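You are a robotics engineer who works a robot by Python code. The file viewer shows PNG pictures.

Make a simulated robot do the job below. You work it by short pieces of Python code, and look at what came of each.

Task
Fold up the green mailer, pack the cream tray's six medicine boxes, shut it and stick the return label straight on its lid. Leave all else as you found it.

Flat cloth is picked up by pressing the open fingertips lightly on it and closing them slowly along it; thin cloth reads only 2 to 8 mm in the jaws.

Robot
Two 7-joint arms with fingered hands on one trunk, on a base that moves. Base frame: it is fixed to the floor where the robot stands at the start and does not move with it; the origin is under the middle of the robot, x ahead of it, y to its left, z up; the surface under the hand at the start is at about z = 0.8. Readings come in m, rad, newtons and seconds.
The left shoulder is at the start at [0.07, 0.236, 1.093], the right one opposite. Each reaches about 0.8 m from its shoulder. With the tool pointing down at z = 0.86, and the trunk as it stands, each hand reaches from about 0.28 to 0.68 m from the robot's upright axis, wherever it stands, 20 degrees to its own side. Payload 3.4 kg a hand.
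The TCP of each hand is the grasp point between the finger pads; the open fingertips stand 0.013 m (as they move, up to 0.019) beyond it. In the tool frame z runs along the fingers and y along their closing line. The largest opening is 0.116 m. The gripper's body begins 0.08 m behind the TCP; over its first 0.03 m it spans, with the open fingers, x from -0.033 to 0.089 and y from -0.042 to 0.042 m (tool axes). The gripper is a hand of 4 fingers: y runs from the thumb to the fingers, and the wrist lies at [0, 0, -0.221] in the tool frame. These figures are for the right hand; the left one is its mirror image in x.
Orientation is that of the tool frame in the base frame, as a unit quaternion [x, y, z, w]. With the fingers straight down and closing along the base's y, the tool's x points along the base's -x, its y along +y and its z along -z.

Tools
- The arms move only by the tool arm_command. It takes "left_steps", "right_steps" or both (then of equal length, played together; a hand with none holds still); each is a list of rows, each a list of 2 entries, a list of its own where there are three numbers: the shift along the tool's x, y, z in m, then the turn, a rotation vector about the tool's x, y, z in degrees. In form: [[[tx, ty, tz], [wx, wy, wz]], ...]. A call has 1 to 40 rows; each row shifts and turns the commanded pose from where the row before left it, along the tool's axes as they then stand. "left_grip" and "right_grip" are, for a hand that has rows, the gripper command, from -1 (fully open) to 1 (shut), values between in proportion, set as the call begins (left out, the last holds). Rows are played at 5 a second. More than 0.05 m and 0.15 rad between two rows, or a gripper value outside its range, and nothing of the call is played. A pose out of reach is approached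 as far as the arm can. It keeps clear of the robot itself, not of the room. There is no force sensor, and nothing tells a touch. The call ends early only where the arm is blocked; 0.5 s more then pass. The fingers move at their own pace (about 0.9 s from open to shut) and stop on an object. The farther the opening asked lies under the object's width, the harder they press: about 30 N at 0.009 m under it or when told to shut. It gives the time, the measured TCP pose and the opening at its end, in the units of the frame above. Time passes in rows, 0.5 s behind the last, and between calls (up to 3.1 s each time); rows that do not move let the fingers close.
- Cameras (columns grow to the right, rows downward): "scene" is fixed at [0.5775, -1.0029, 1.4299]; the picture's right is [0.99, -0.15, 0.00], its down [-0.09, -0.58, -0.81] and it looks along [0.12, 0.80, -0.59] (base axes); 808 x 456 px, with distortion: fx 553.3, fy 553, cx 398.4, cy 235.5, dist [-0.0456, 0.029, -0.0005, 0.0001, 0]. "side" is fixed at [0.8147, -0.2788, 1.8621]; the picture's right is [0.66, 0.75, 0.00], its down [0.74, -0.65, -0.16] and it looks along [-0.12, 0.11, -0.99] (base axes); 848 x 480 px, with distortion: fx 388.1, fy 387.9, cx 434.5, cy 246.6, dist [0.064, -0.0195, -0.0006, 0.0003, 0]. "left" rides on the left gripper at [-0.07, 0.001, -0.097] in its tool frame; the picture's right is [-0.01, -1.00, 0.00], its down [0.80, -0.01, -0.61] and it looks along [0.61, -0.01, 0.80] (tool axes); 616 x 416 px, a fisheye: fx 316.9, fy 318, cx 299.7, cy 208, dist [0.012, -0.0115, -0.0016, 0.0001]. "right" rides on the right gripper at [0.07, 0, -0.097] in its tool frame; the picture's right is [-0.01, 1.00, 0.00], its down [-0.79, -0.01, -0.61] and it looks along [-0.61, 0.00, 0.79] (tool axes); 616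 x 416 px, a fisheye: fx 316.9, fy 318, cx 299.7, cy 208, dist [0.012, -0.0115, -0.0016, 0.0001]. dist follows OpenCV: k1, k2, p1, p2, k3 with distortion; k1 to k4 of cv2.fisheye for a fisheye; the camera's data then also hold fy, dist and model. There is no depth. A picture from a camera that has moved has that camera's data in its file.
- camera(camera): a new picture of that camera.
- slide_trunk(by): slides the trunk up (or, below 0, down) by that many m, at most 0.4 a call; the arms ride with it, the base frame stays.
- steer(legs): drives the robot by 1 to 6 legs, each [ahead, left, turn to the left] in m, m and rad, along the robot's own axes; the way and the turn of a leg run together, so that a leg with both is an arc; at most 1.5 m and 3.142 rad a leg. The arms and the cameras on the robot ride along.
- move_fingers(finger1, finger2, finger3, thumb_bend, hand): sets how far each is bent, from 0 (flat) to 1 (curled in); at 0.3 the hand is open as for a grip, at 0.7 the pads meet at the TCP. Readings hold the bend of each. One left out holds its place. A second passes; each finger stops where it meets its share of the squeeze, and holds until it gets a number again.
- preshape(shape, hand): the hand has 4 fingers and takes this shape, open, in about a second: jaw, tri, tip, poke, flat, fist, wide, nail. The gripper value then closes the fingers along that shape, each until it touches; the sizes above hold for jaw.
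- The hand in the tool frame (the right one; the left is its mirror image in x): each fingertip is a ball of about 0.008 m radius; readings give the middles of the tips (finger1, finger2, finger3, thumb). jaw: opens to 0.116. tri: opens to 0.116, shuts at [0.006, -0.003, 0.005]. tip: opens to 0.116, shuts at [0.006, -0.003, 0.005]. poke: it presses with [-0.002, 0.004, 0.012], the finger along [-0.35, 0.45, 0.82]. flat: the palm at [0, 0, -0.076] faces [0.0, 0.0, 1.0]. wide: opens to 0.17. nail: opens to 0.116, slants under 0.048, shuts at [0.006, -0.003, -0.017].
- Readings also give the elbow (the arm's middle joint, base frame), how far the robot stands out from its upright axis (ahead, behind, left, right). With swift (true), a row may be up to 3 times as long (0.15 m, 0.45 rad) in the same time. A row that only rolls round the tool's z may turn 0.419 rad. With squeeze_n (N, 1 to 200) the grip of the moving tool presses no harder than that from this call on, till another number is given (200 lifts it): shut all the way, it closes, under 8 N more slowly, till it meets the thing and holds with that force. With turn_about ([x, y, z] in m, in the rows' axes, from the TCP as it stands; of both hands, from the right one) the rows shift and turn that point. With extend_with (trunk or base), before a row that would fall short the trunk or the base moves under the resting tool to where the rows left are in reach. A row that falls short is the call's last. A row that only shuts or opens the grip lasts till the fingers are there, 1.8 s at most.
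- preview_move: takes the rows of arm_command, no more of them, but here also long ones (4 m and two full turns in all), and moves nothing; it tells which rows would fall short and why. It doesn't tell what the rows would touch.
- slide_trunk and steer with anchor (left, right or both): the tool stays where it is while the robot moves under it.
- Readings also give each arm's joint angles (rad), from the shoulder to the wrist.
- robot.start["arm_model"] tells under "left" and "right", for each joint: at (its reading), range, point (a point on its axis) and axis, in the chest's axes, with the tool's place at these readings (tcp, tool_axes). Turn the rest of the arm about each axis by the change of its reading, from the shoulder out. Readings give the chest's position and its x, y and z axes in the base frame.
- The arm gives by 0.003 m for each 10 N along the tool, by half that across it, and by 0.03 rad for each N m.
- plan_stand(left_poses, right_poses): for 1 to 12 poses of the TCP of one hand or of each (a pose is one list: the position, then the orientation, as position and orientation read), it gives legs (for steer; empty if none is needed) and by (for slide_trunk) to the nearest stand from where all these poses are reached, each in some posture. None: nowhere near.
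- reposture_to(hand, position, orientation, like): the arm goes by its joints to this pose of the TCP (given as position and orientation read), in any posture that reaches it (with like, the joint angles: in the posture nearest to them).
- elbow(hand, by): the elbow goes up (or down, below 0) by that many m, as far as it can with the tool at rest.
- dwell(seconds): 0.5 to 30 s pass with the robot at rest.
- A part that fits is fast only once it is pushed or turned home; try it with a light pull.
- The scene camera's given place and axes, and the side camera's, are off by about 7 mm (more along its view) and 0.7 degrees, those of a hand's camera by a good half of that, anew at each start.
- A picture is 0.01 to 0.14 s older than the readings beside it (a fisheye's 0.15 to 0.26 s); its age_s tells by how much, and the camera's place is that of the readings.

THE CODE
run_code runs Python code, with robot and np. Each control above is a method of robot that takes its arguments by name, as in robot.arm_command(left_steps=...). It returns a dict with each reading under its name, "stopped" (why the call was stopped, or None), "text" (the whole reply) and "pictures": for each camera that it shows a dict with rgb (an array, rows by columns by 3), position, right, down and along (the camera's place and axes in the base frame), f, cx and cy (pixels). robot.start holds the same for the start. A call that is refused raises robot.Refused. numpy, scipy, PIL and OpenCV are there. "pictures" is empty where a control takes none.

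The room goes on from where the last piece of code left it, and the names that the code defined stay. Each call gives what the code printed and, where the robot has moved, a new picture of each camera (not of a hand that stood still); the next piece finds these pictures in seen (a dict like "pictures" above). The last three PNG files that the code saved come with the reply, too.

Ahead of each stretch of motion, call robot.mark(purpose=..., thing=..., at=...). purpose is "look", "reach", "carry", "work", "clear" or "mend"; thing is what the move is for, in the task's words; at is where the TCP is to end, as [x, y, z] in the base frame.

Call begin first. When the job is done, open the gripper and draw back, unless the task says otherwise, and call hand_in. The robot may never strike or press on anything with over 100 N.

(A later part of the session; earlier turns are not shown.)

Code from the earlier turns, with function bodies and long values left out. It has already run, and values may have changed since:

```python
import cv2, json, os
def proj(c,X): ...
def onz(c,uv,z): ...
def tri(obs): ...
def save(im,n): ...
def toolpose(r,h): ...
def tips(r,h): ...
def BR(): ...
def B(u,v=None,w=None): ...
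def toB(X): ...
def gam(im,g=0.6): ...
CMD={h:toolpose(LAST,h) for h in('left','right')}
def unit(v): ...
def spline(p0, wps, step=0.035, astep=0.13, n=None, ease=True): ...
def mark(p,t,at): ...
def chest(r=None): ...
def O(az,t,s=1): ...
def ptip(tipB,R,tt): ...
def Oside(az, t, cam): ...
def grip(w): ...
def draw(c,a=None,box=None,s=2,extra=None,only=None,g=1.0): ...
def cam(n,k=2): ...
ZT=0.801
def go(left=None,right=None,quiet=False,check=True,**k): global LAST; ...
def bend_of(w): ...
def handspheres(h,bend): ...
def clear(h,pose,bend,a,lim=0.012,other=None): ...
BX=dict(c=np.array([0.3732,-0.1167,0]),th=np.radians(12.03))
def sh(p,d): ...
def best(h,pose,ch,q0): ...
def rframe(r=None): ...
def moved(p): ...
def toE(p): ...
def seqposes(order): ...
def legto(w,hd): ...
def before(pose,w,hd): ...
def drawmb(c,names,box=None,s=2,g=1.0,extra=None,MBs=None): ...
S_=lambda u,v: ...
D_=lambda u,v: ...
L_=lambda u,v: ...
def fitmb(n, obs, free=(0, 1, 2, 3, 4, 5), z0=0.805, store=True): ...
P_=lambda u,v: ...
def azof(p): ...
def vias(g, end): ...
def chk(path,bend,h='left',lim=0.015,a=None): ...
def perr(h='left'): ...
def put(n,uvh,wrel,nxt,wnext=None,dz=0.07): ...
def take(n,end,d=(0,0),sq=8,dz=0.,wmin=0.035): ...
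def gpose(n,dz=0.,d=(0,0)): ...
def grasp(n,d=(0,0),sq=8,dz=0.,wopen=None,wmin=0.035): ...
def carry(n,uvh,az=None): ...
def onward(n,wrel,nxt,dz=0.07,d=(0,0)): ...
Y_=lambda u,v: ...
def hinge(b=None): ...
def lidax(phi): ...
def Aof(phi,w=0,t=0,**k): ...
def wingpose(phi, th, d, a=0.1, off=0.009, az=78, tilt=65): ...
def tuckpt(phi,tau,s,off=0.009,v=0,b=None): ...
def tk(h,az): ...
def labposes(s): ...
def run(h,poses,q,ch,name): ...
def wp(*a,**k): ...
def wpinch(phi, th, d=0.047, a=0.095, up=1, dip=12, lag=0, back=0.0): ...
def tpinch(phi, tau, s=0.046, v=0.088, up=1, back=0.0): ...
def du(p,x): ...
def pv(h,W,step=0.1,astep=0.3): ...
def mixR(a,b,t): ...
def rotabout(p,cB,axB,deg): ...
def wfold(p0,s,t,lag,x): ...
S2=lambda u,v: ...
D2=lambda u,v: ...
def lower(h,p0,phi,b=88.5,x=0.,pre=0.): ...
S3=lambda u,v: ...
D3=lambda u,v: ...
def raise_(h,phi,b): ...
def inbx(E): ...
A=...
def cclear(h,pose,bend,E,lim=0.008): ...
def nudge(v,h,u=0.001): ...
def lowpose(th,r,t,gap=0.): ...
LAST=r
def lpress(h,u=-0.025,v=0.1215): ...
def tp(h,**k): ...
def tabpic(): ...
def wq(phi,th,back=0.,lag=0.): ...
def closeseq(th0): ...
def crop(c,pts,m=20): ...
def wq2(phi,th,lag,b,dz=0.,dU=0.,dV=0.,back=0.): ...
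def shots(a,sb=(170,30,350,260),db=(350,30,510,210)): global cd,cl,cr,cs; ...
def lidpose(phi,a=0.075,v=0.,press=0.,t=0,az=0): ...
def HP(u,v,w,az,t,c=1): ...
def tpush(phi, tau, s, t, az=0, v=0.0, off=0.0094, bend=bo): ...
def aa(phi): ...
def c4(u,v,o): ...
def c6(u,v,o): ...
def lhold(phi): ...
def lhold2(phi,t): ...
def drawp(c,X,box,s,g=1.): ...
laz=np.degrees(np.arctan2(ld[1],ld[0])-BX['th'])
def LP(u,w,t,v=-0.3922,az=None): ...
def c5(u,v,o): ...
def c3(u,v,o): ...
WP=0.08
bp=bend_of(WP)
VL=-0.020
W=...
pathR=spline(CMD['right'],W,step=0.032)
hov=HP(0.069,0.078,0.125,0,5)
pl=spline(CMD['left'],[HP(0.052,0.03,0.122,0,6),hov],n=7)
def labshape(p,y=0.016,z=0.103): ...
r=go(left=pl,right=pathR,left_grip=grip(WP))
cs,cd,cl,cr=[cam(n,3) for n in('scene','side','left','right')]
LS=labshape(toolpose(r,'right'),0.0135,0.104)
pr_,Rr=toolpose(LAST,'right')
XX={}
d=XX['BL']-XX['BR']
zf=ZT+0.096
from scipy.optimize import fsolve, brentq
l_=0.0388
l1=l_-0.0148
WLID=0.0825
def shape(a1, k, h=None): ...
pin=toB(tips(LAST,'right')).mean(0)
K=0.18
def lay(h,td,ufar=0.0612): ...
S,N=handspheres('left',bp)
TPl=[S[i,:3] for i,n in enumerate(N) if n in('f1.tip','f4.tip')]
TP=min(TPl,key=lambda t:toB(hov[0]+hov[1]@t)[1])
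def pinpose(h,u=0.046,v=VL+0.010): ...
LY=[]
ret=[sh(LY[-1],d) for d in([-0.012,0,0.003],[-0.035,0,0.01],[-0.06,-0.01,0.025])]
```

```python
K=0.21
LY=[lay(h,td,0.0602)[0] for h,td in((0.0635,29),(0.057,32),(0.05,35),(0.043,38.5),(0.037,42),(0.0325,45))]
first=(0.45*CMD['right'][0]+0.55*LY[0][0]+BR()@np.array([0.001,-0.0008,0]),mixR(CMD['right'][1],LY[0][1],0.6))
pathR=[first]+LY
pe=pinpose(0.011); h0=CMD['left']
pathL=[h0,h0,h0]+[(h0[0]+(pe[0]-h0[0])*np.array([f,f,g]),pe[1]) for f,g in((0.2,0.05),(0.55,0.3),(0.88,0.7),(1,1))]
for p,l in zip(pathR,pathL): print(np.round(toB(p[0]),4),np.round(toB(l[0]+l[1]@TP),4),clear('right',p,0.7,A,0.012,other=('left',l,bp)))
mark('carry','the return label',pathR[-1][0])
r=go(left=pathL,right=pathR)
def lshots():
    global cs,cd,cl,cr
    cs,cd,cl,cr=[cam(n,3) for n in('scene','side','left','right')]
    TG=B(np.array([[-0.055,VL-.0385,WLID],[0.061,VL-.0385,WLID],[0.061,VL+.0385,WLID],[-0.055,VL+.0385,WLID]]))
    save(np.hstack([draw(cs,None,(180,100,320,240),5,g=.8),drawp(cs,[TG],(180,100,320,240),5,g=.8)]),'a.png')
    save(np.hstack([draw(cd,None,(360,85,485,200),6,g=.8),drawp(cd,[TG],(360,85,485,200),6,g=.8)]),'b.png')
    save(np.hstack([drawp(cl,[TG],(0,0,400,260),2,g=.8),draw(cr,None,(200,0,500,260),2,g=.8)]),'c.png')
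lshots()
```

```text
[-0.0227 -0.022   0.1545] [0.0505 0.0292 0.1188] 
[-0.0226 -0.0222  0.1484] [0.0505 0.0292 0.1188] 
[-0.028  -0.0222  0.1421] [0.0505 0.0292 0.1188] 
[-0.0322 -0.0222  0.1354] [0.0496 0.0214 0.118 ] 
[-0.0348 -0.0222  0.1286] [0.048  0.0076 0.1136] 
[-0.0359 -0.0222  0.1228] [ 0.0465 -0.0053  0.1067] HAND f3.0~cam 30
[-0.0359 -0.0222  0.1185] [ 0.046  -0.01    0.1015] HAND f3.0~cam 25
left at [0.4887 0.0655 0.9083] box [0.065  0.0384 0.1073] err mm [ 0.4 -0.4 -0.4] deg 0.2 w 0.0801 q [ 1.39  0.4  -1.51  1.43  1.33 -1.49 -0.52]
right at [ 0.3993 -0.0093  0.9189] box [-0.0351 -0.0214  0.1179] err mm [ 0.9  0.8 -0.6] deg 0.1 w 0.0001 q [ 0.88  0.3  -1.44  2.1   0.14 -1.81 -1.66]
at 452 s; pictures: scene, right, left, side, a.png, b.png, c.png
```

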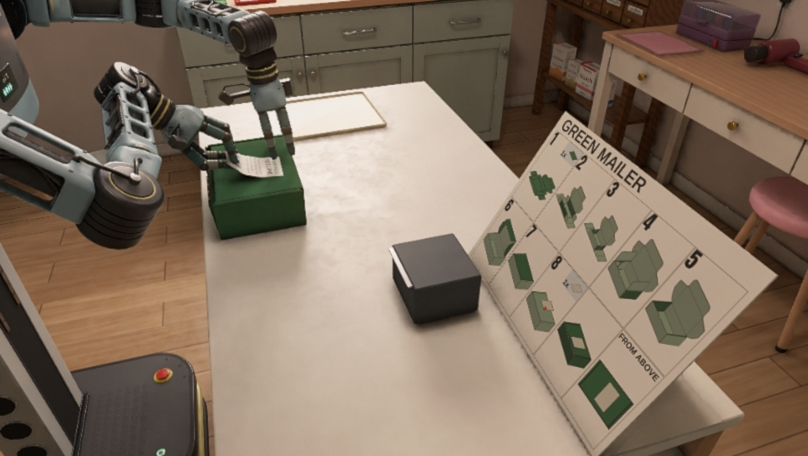

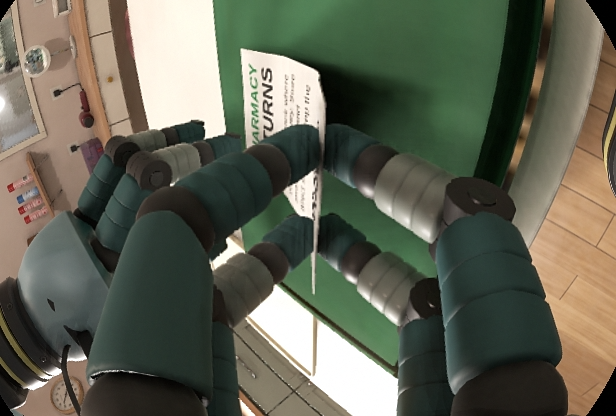

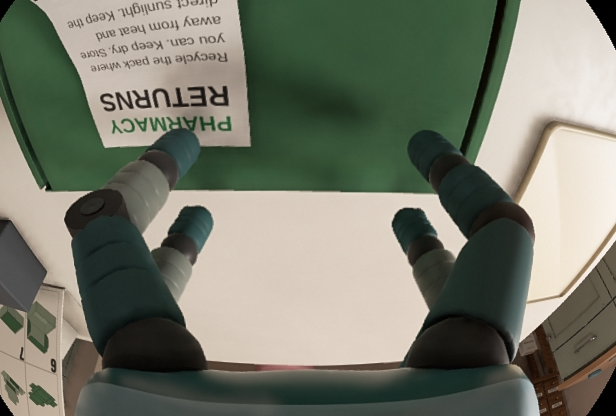

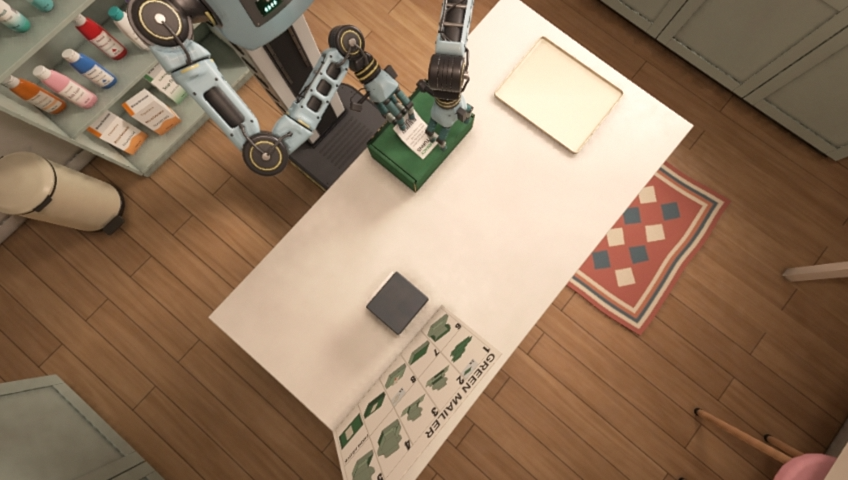

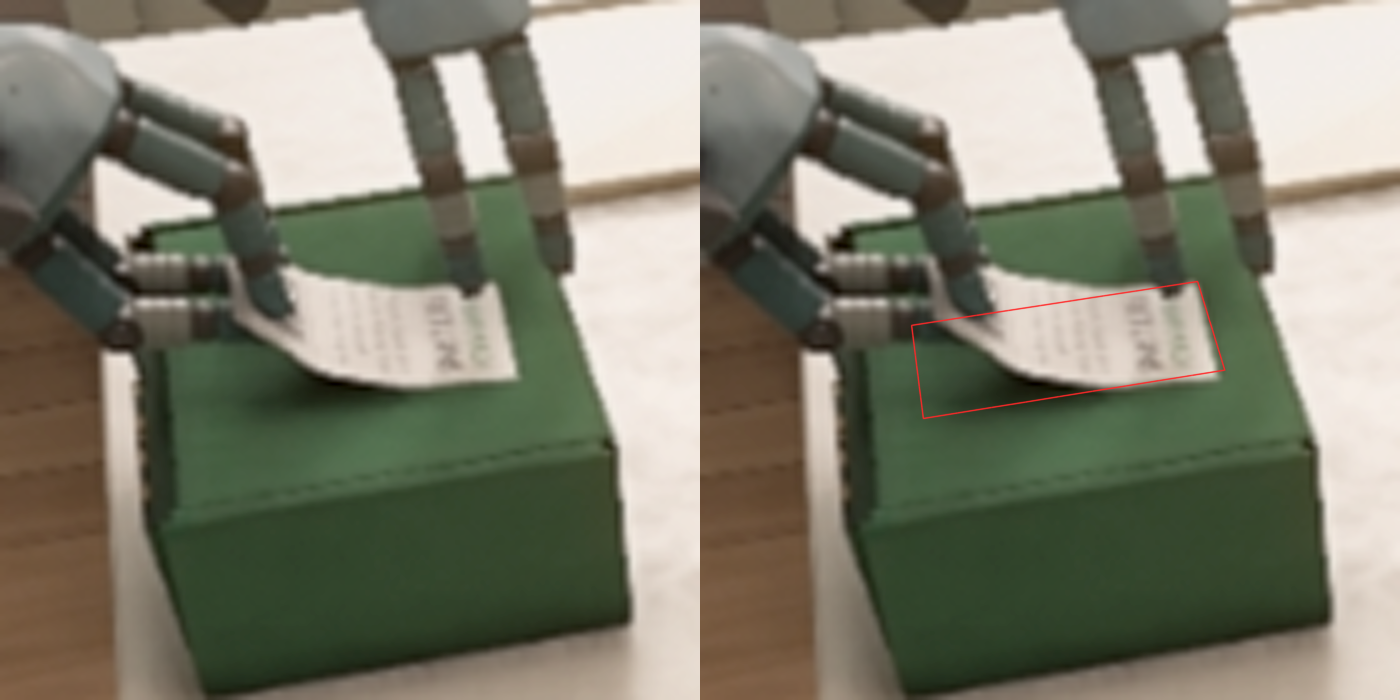

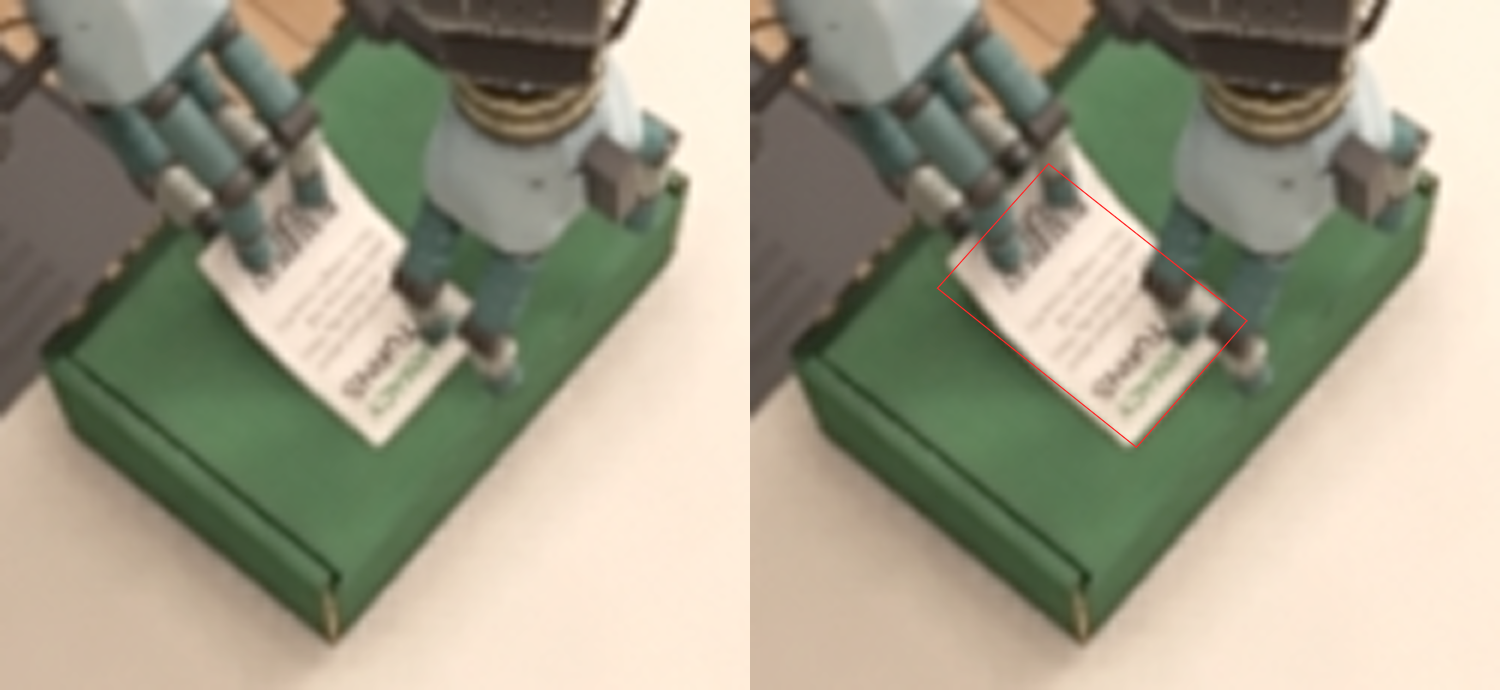

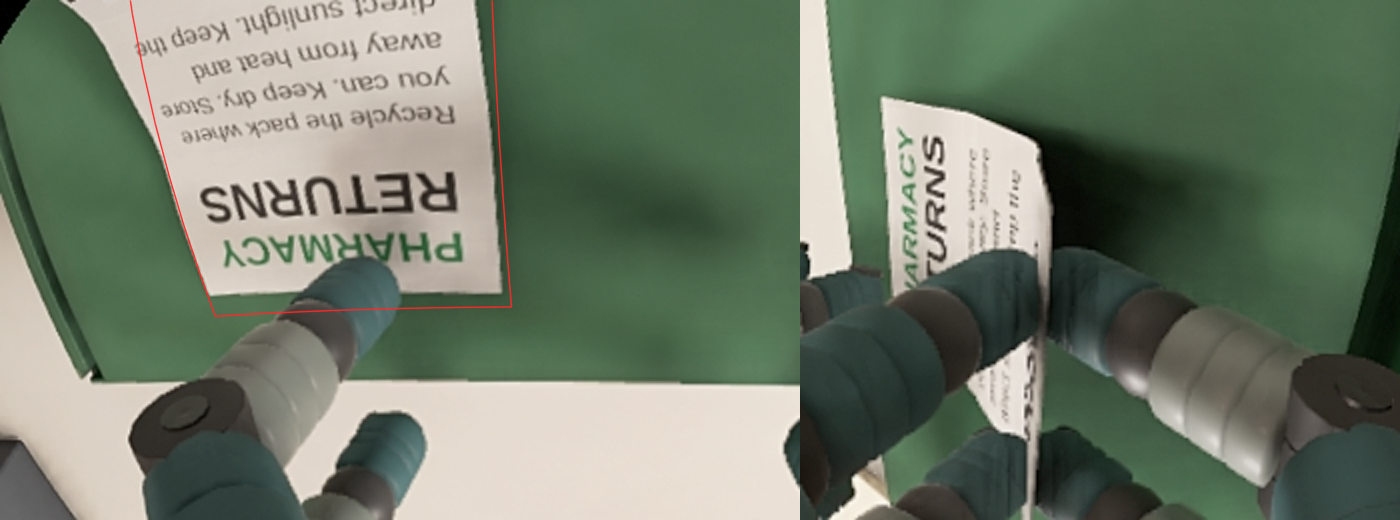

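```python
def edgepts(c,p0,p1,n=25,half=5,sign=1):
    g=cv2.GaussianBlur(c['rgb'].astype(np.float32),(0,0),0.6); g=g[...,0]-0.3*g[...,1]
    p0=np.array(p0,float);p1=np.array(p1,float); d=unit(p1-p0); nn=np.array([-d[1],d[0]]); out=[]
    ts=np.arange(-half,half+.01,.1)
    for f in np.linspace(0,1,n):
        q=p0+(p1-p0)*f; P=(q+ts[:,None]*nn).astype(np.float32)
        from scipy.ndimage import map_coordinates
        v=map_coordinates(g,[P[:,1],P[:,0]],order=3,mode='nearest'); gr=np.abs(np.gradient(v)); i=gr.argmax(); out.append(P[i])
    return np.array(out)
def linefit(c,segs,w,axis):
    P=toB(onz(c,np.vstack([edgepts(c,a,b) for a,b in segs]),ZT+w))
    x,y=(P[:,1],P[:,0]) if axis=='v' else (P[:,0],P[:,1]); k=np.polyfit(x,y,1); e=y-np.polyval(k,x); m=np.abs(e)<2.5*np.median(np.abs(e))+1e-4; k=np.polyfit(x[m],y[m],1)
    return round(float(np.degrees(np.arctan(k[0]))*(-1 if axis=='v' else 1)),2),round(float(np.median(y)),4),round(float(e[m].std()*1000),2)
print('label far',linefit(cl,[((108,147.5),(143,147)),((205,146.5),(247,146))],0.083,'v'))
print('hinge',linefit(cl,[((55,190),(82,190)),((180,190),(420,191.5))],0.083,'v'))
print('label left side',linefit(cl,[((250,142),(245,70))],0.083,'u'))
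print('label right side',linefit(cl,[((103,143),(86,92))],0.083,'u'))
print('overhead far',linefit(cd,[(c6(388,438,(360,85)),c6(460,360,(360,85)))],0.083,'v'), 'front edge',linefit(cd,[(c6(85,347,(360,85)),c6(190,235,(360,85)))],0.082,'v'),'right gap',linefit(cd,[(c6(90,370,(360,85)),c6(320,560,(360,85)))],0.083,'u'))
```

```text
label far (-2.28, 0.0558, 0.12)
hinge (-0.05, 0.0819, 0.12)
label left side (-0.46, 0.0169, 0.09)
label right side (2.01, -0.0584, 0.12)
overhead far (-0.89, 0.0595, 0.13) front edge (-1.04, -0.0843, 3.77) right gap (-0.18, -0.1193, 0.22)
at 452 s; pictures: none, as the robot has not moved
```

```python
for segs in([((55,190),(82,190))],[((180,190),(260,190.5))],[((260,190.5),(420,191.5))],[((55,190),(82,190)),((180,190),(260,190.5))]): print('hinge',linefit(cl,segs,0.083,'v'))
for segs in([((108,147.5),(143,147))],[((205,146.5),(247,146))]): print('far',linefit(cl,segs,0.083,'v'))
print('lid right edge',linefit(cl,[((47,180),(30,140))],0.083,'u'),'left',linefit(cl,[((470,125),(492,20))],0.083,'u'))
# right camera
print('R far',linefit(cr,[((241.5,54),(245,130))],0.083,'v'),'R hinge',linefit(cr,[((215,10),(224,120))],0.083,'v'),'R right side',linefit(cr,[((245,49),(282,56))],0.083,'u'))
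print('scene far',linefit(cs,[(c5(498,290,(180,100)),c5(516,372,(180,100)))],0.083,'v'),'scene hinge',linefit(cs,[(c5(566,290,(180,100)),c5(604,425,(180,100)))],0.083,'v'))
# top view of the lid from the left and right cameras
def ortho(c,w=0.083,px=0.00025):
    us=np.arange(0.095,-0.095,-px); vs=np.arange(0.13,-0.13,-px); U,V=np.meshgrid(us,vs,indexing='ij')
    uv=proj(c,B(np.stack([U,V,np.full_like(U,w)],-1).reshape(-1,3))).reshape(U.shape+(2,)).astype(np.float32)
    im=gam(cv2.remap(c['rgb'],uv[...,0],uv[...,1],cv2.INTER_CUBIC),.8).copy()
    return im,(lambda u,v:(int(round((0.13-v)/px)),int(round((0.095-u)/px))))
def grid(c,us,vs,w=0.083):
    im,f=ortho(c,w)
    for u in us: cv2.line(im,f(u,0.13),f(u,-0.13),(255,40,40),1)
    for v in vs: cv2.line(im,f(0.095,v),f(-0.095,v),(255,40,40),1)
    return im
save(grid(cl,[0.058,0.084],[0.019,-0.060]),'a.png'); save(grid(cr,[0.058,0.084],[0.019,-0.060]),'b.png'); save(grid(cd,[0.061,0.086],[0.019,-0.062]),'c.png')
```

```text
hinge (0.36, 0.0819, 0.07)
hinge (-0.77, 0.082, 0.11)
hinge (-0.09, 0.082, 0.1)
hinge (-0.05, 0.0819, 0.15)
far (-1.65, 0.0548, 0.11)
far (-2.47, 0.0567, 0.1)
lid right edge (-13.93, -0.1105, 1.26) left (-0.1, 0.113, 0.06)
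R far (-2.65, 0.0508, 0.27) R hinge (0.32, 0.0757, 0.28) R right side (-2.36, -0.0589, 0.1)
scene far (-1.88, 0.0587, 0.1) scene hinge (-0.14, 0.0861, 0.14)
at 452 s; pictures: a.png, b.png, c.png
```

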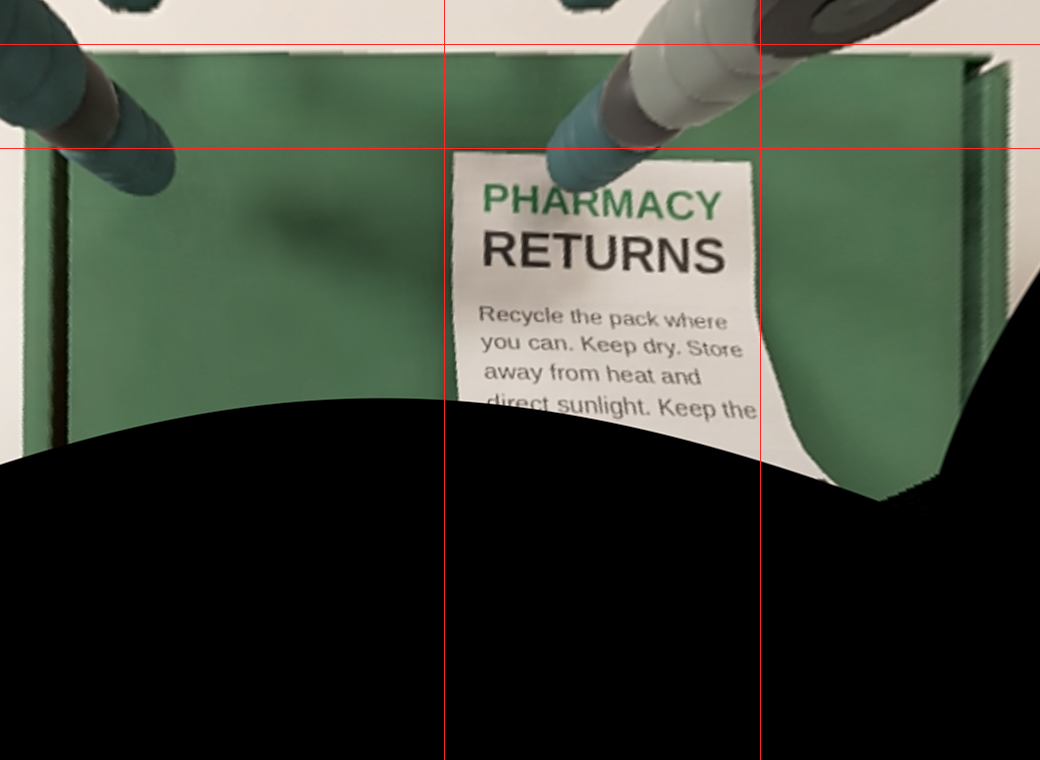

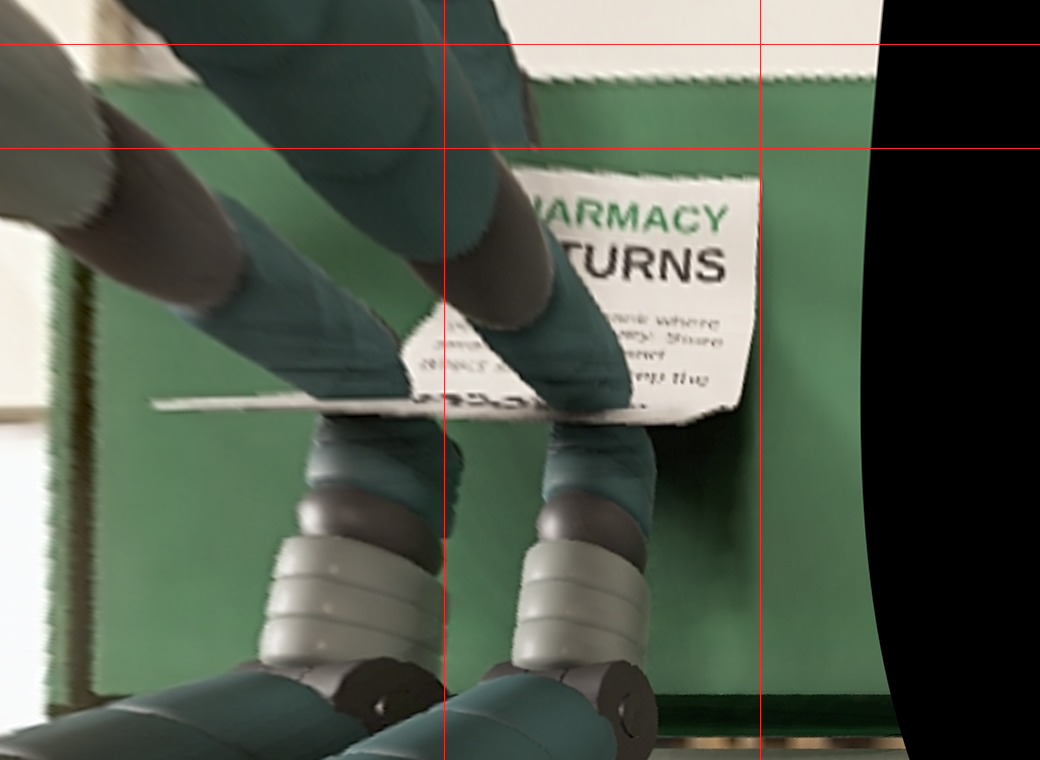

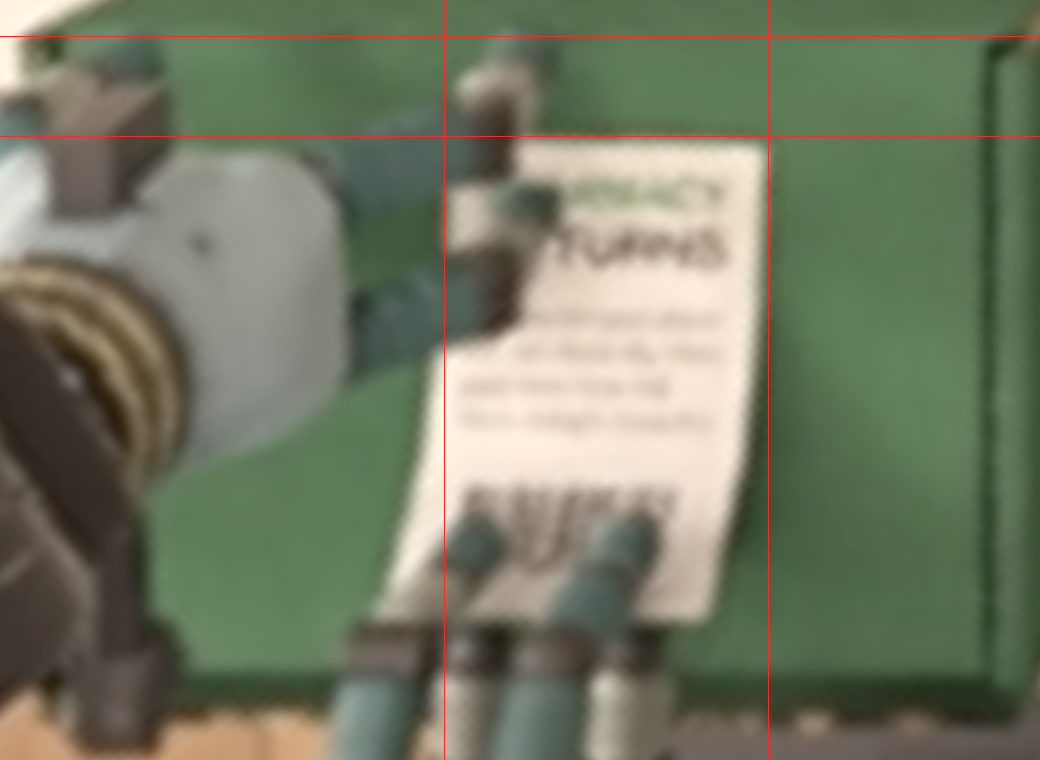

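```python
p0=CMD['right']
pathR=[rotabout(p0,[0.045,-0.02,0.083],[0,0,1],d) for d in(1.1,2.0)]
mark('carry','the return label',pathR[-1][0])
r=go(right=pathR)
cs,cd,cl,cr=[cam(n,3) for n in('scene','side','left','right')]
print('label far',linefit(cl,[((108,148),(143,147)),((205,146),(247,145))],0.083,'v'),'hinge',linefit(cl,[((55,190),(82,190)),((180,190),(420,191.5))],0.083,'v'))
print('label left side',linefit(cl,[((250,142),(245,70))],0.083,'u'))
print('scene far',linefit(cs,[(c5(498,290,(180,100)),c5(516,372,(180,100)))],0.083,'v'),'scene hinge',linefit(cs,[(c5(566,290,(180,100)),c5(604,425,(180,100)))],0.083,'v'))
print('overhead far',linefit(cd,[(c6(388,438,(360,85)),c6(460,360,(360,85)))],0.083,'v'))
save(grid(cl,[0.058,0.084],[0.019,-0.060]),'a.png'); save(grid(cr,[0.053,0.078],[0.019,-0.061]),'b.png')
```

```text
right at [ 0.4001 -0.0133  0.9177] box [-0.0349 -0.0255  0.1167] err mm [ 0.9 -0.5 -1.8] deg 0.2 w 0.0001 q [ 0.89  0.33 -1.44  2.12  0.15 -1.78 -1.69]
label far (-0.7, 0.0562, 0.13) hinge (-0.12, 0.0823, 0.13)
label left side (0.89, 0.0161, 0.1)
scene far (0.11, 0.059, 0.14) scene hinge (-0.13, 0.0861, 0.14)
overhead far (0.82, 0.0599, 0.09)
at 453 s; pictures: scene, right, side, a.png, b.png
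```

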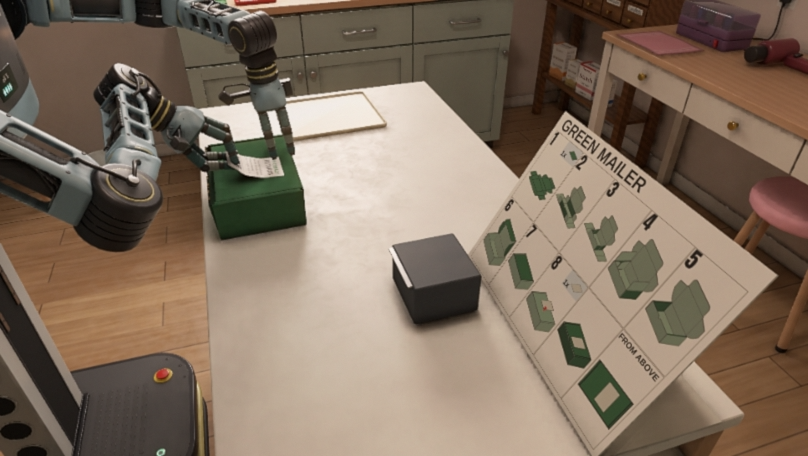

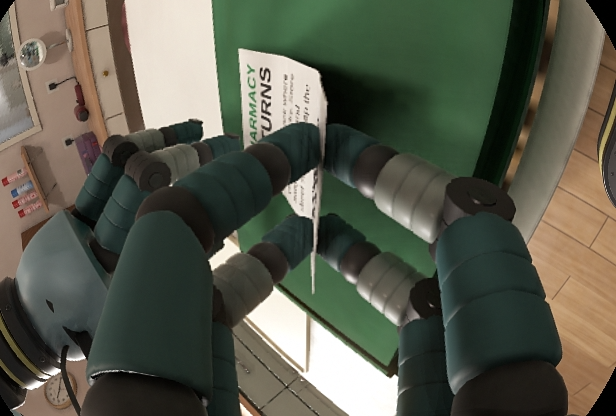

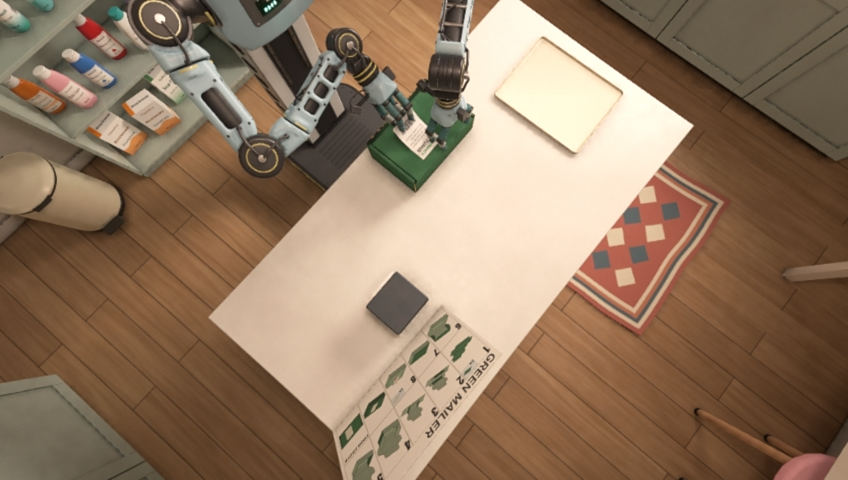

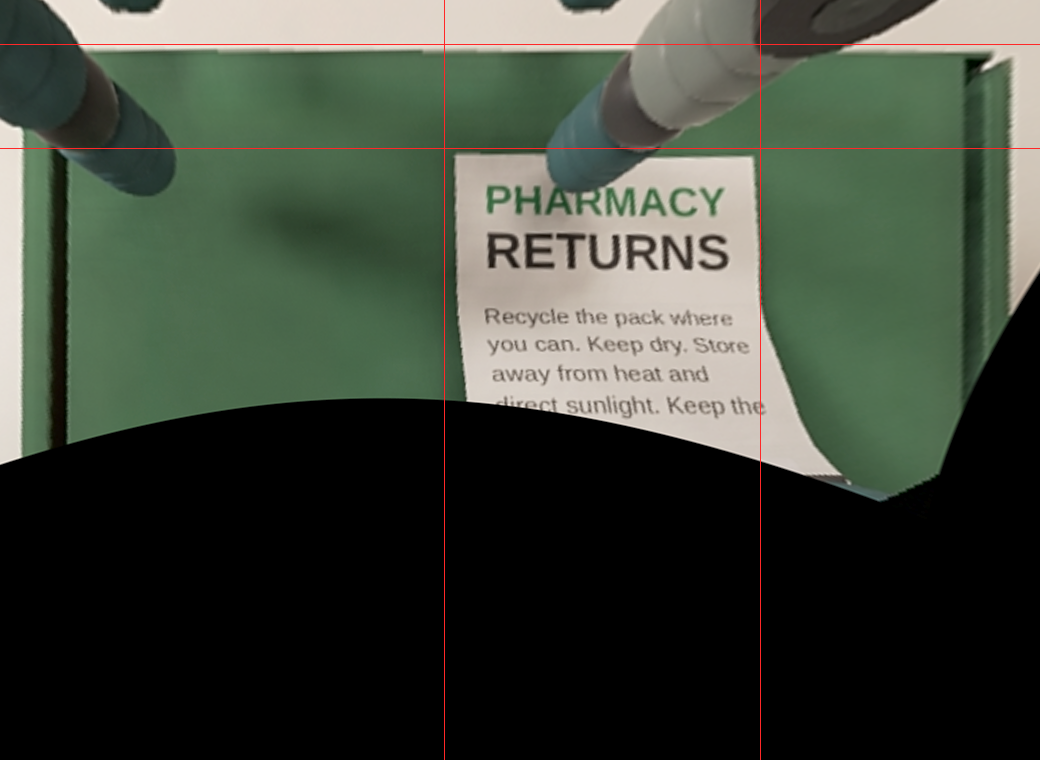

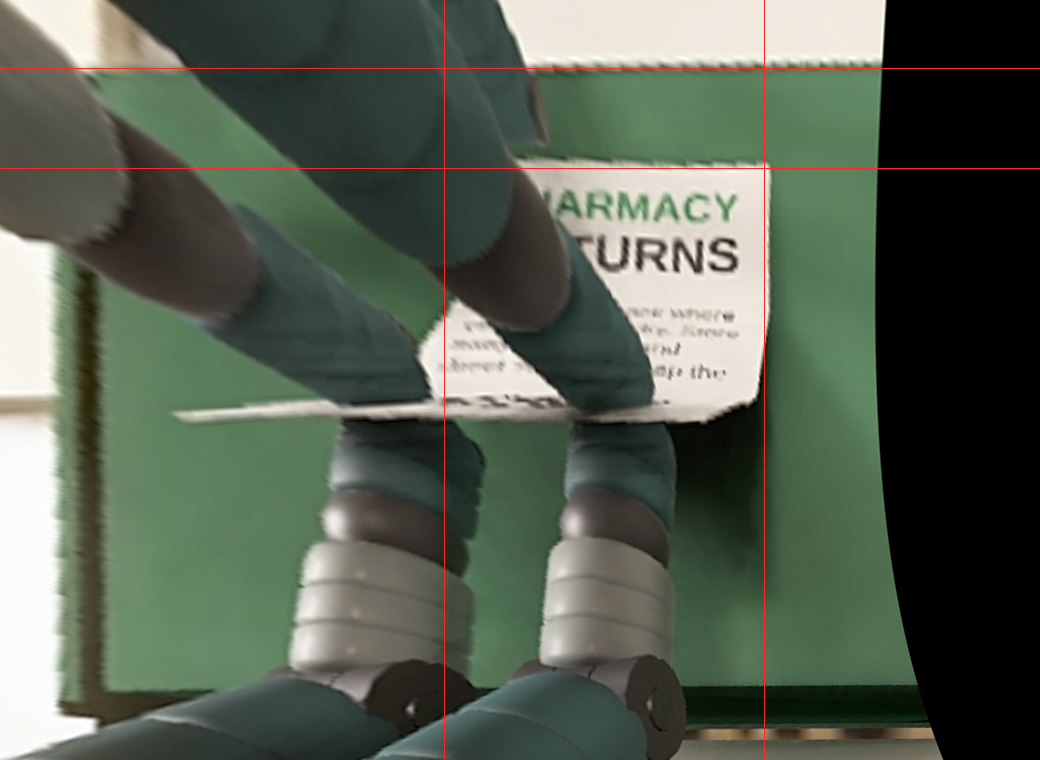

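```python
pathL=[pinpose(0.005,u=0.044),pinpose(0.001,u=0.0432),pinpose(-0.0012,u=0.043),pinpose(-0.002,u=0.043)]
mark('work','the return label',pathL[-1][0])
r=go(left=pathL)
print(np.round(toB(tips(r,'left')),4))
p0=CMD['right']; zb=BR().T@p0[1][:,2]
ret=[p0,sh(p0,-0.001*zb)]+[sh(p0,d) for d in(-0.010*zb,-0.024*zb+[-0.003,0,-0.001],-0.038*zb+[-0.008,-0.006,-0.003],-0.048*zb+[-0.013,-0.022,-0.005],-0.054*zb+[-0.016,-0.04,-0.006])]
for p in ret: print(np.round(toB(p[0]),3),clear('right',p,bend_of(0.016),A,0.012,other=('left',CMD['left'],bp)))
mark('clear','the return label',ret[-1][0])
r=go(right=ret,right_grip=grip(0.016))
lshots()
```

```text
left at [0.4862 0.0642 0.8965] box [0.0623 0.0375 0.0955] err mm [ 0.7 -1.3  0.8] deg 0.1 w 0.08 q [ 1.37  0.4  -1.52  1.43  1.31 -1.48 -0.52]
[[ 0.0436 -0.0104  0.0889]
 [ 0.0817 -0.0106  0.0928]
 [ 0.082   0.0852  0.091 ]
 [ 0.0433  0.0848  0.089 ]]
[-0.036 -0.025  0.119] HAND f3.0~cam 19
[-0.037 -0.025  0.119] HAND f3.0~cam 19
[-0.043 -0.025  0.126] HAND f3.1~cam 21
[-0.056 -0.025  0.135] HAND f3.1~cam 26
[-0.071 -0.032  0.142] HAND f3.1~cam 40
[-0.083 -0.048  0.147] 
[-0.09  -0.066  0.151] 
right at [ 0.3519 -0.0621  0.9503] box [-0.0902 -0.0661  0.1493] err mm [-0.2 -0.  -1.4] deg 0.3 w 0.0163 q [ 0.87  0.45 -1.44  2.42  0.16 -1.96 -1.65]
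at 457 s; pictures: scene, right, left, side, a.png, b.png, c.png
```

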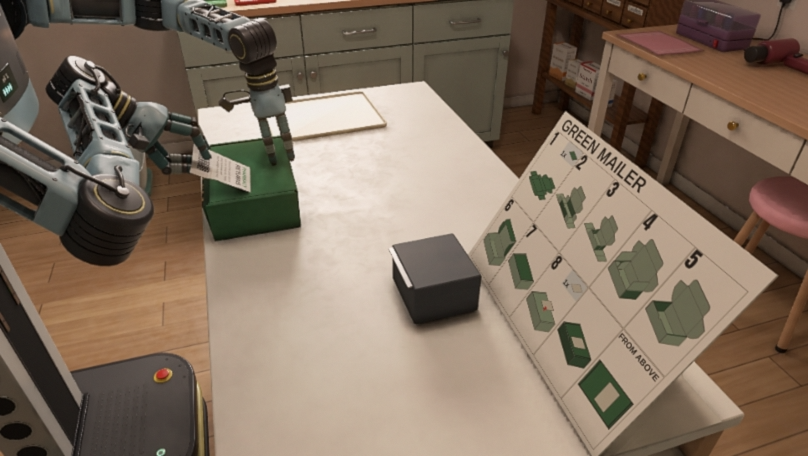

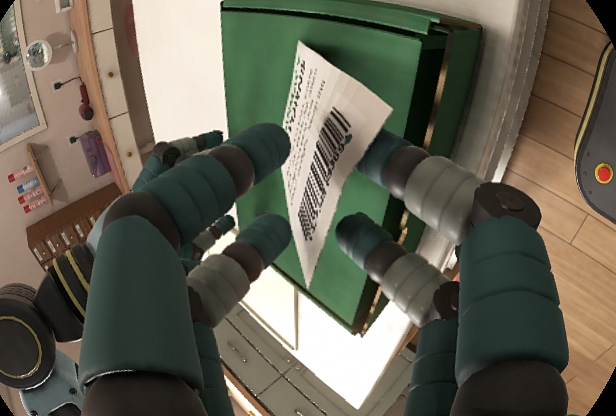

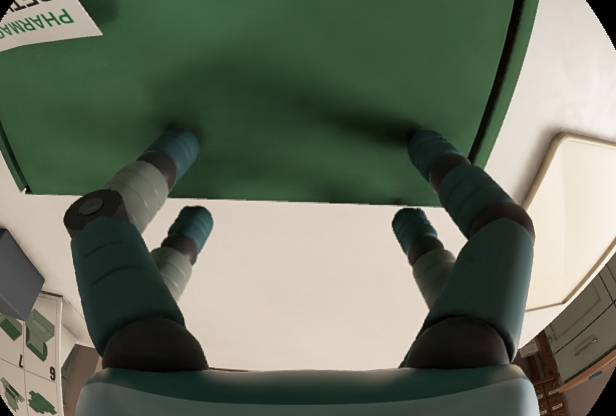

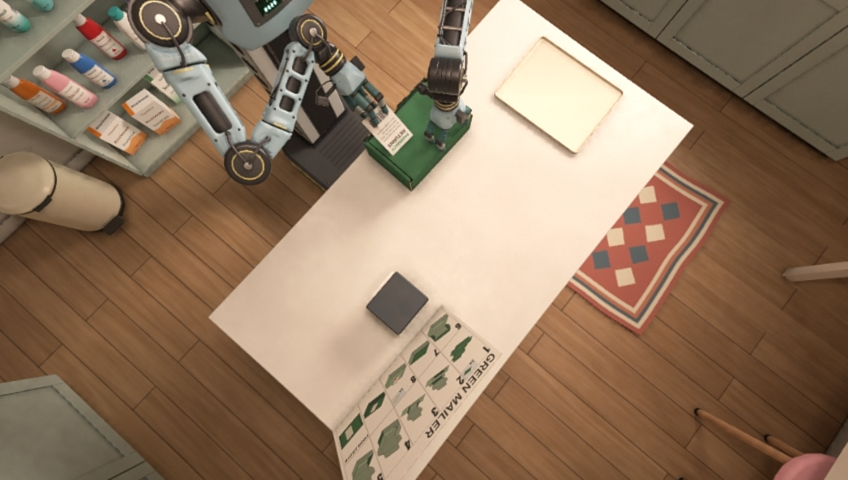

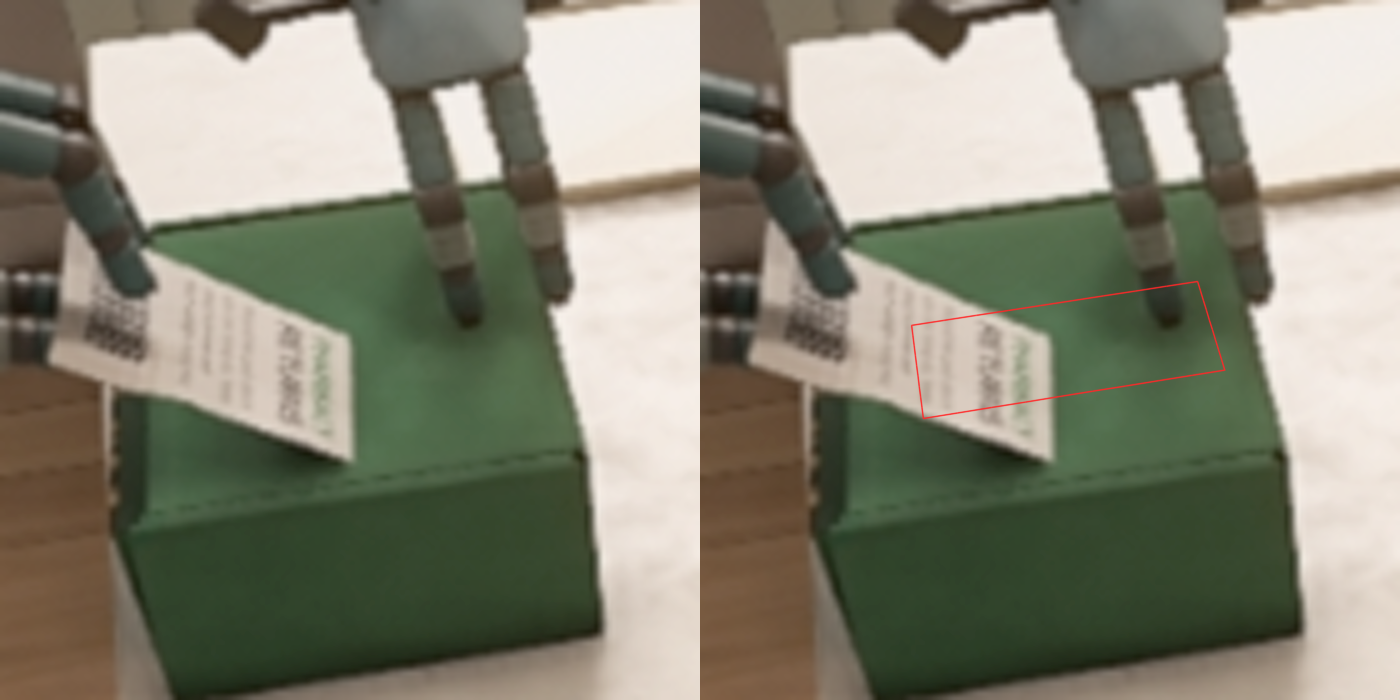

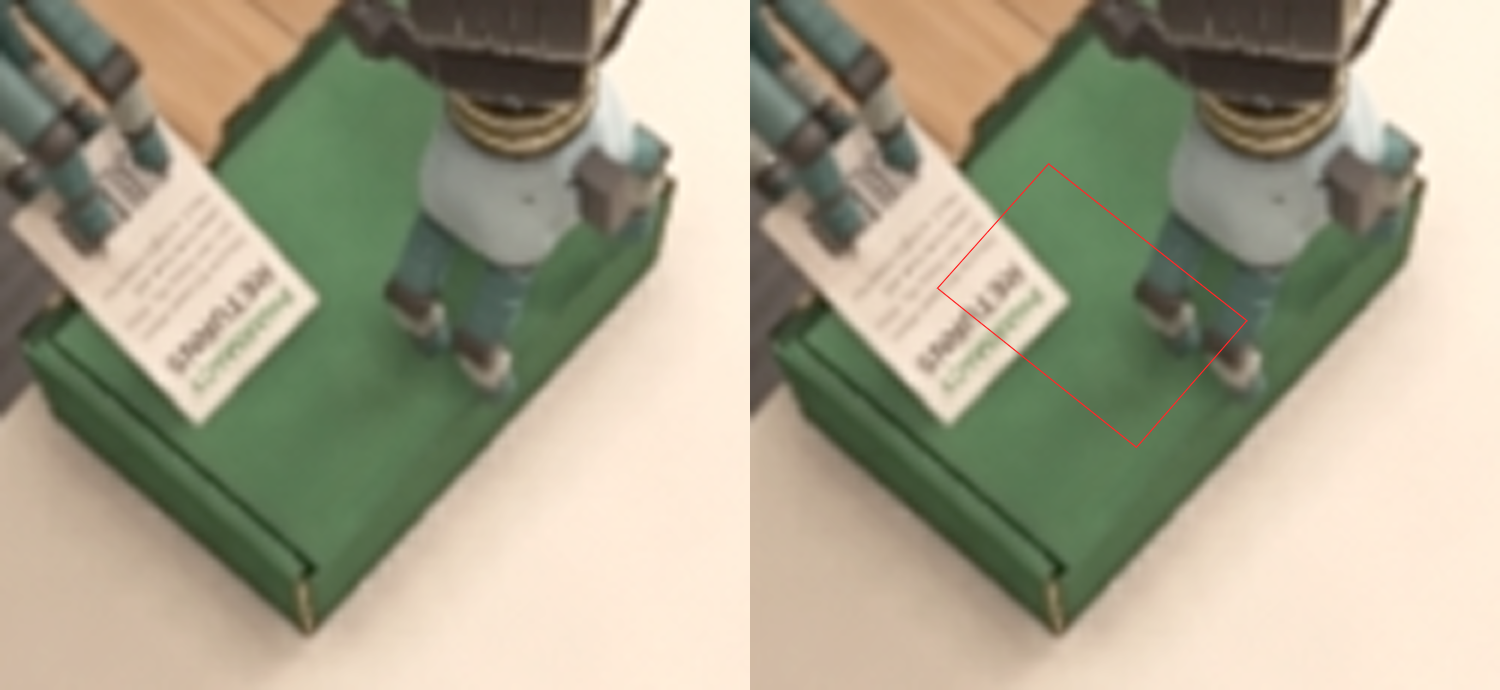

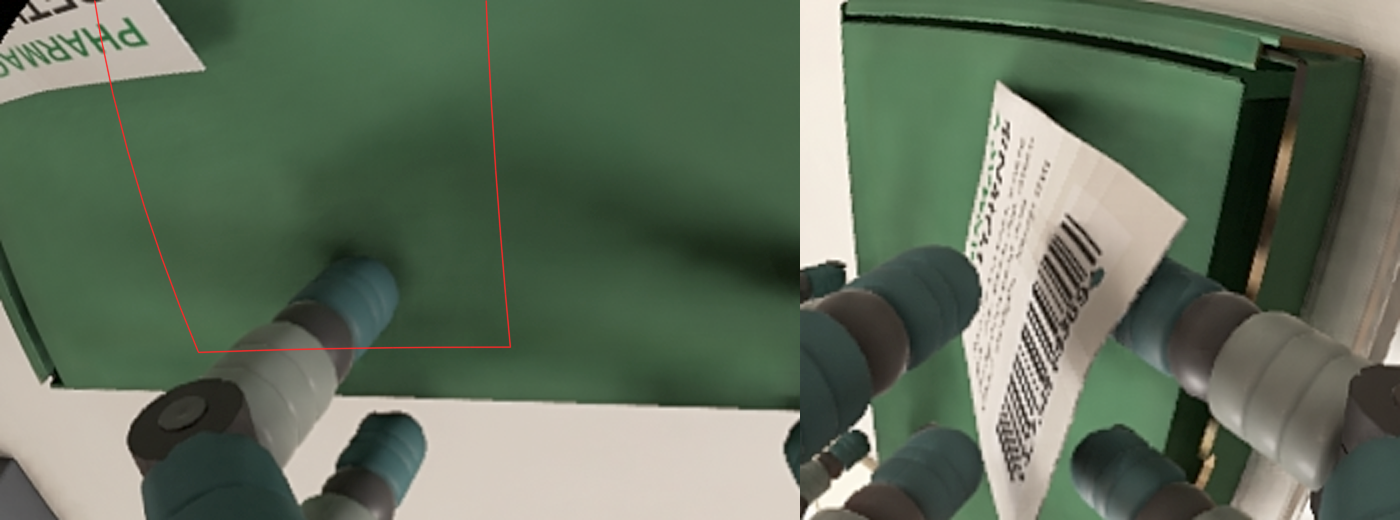

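```python
print(LAST['text'][:1100])
pr_,Rr=toolpose(LAST,'right')
for nm,ob in dict(NR=[(cs,c5(48,360,(180,100))),(cd,c6(14,216,(360,85))),(cr,(393,109))],FR=[(cs,c5(353,461,(180,100))),(cd,c6(197,427,(360,85))),(cr,(299,41))],FL=[(cs,c5(349,335,(180,100))),(cd,c6(319,299,(360,85))),(cl,(103,35))],NL=[(cr,(307,290)),(cs,c5(70,222,(180,100)))]).items():
    X,e=tri([(c,np.array([u],float)) for c,u in ob]); XX[nm]=toB(X); print(nm,np.round(toB(X),4),'tool',np.round((X-pr_)@Rr,4),np.round(np.ravel(e),1))
save(draw(cr,None,(220,20,440,310),4,g=.8),'a.png'); save(draw(cs,None,(165,125,305,245),9,g=.8),'b.png'); save(draw(cd,None,(345,85,480,200),9,g=.8),'c.png')
```

```text
t: 456.6
left_position: [0.4862, 0.0651, 0.8957]
left_orientation: [0.996, 0.08, 0.043, -0.005]
left_width: 0.0801
left_shape: jaw
left_bend: [0.42, 0.43, 0.42, 0.42]
left_fingertips: [[-0.0196, 0.0483, 0.004], [0.0191, 0.0482, 0.0043], [0.0193, -0.0476, 0.0062], [-0.0194, -0.0473, 0.0049]]
left_joint angles: [1.37, 0.398, -1.522, 1.433, 1.312, -1.473, -0.522]
left_elbow: [0.2496, 0.2773, 1.1405]
right_position: [0.3519, -0.0621, 0.9503]
right_orientation: [0.712, -0.59, 0.243, -0.293]
right_width: 0.0163
right_shape: jaw
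right_bend: [0.64, 0.64, 0.64, 0.65]
right_fingertips: [[0.0199, 0.0171, 0.005], [-0.0184, 0.0155, 0.004], [-0.0188, -0.016, 0.0045], [0.0186, -0.016, 0.0053]]
right_joint angles: [0.871, 0.45, -1.436, 2.421, 0.157, -1.957, -1.653]
right_elbow: [0.2907, -0.3688, 1.0253]
right joints allow a turn about the tool's z of: [3.142, -2.618]
trunk travel left (down, up): [-0.695, 0.245]
robot x, y, heading: [-0.0272, -0.0845, 0.157]
stands out: [0.564, 0.263, 0.381, 0.394]
chest position: [-0.0221, -0.0841, 1.19]
chest axes: [[0.9884, 0.1518, -0.0027], [-0.1518, 0.9884, -0.
NR [-0.1087 -0.1001  0.1394] tool [ 0.0334  0.0209 -0.0067] [-0.4  0.6 -0.4  0.7 -6.2  8.4]
FR [-0.011  -0.1034  0.0789] tool [ 0.0396 -0.0059  0.105 ] [-0.2  0.9  0.1 -0.3 -2.7  0.1]
FL [-0.0031 -0.0277  0.0926] tool [-0.0359 -0.0226  0.1023] [-0.3  0.2 -0.  -0.1  0.   2.8]
NL [-0.0955 -0.026   0.1557] tool [-0.0402 -0.0016 -0.0075] [-2.2  2.1  0.   0.7]
at 457 s; pictures: a.png, b.png, c.png
```

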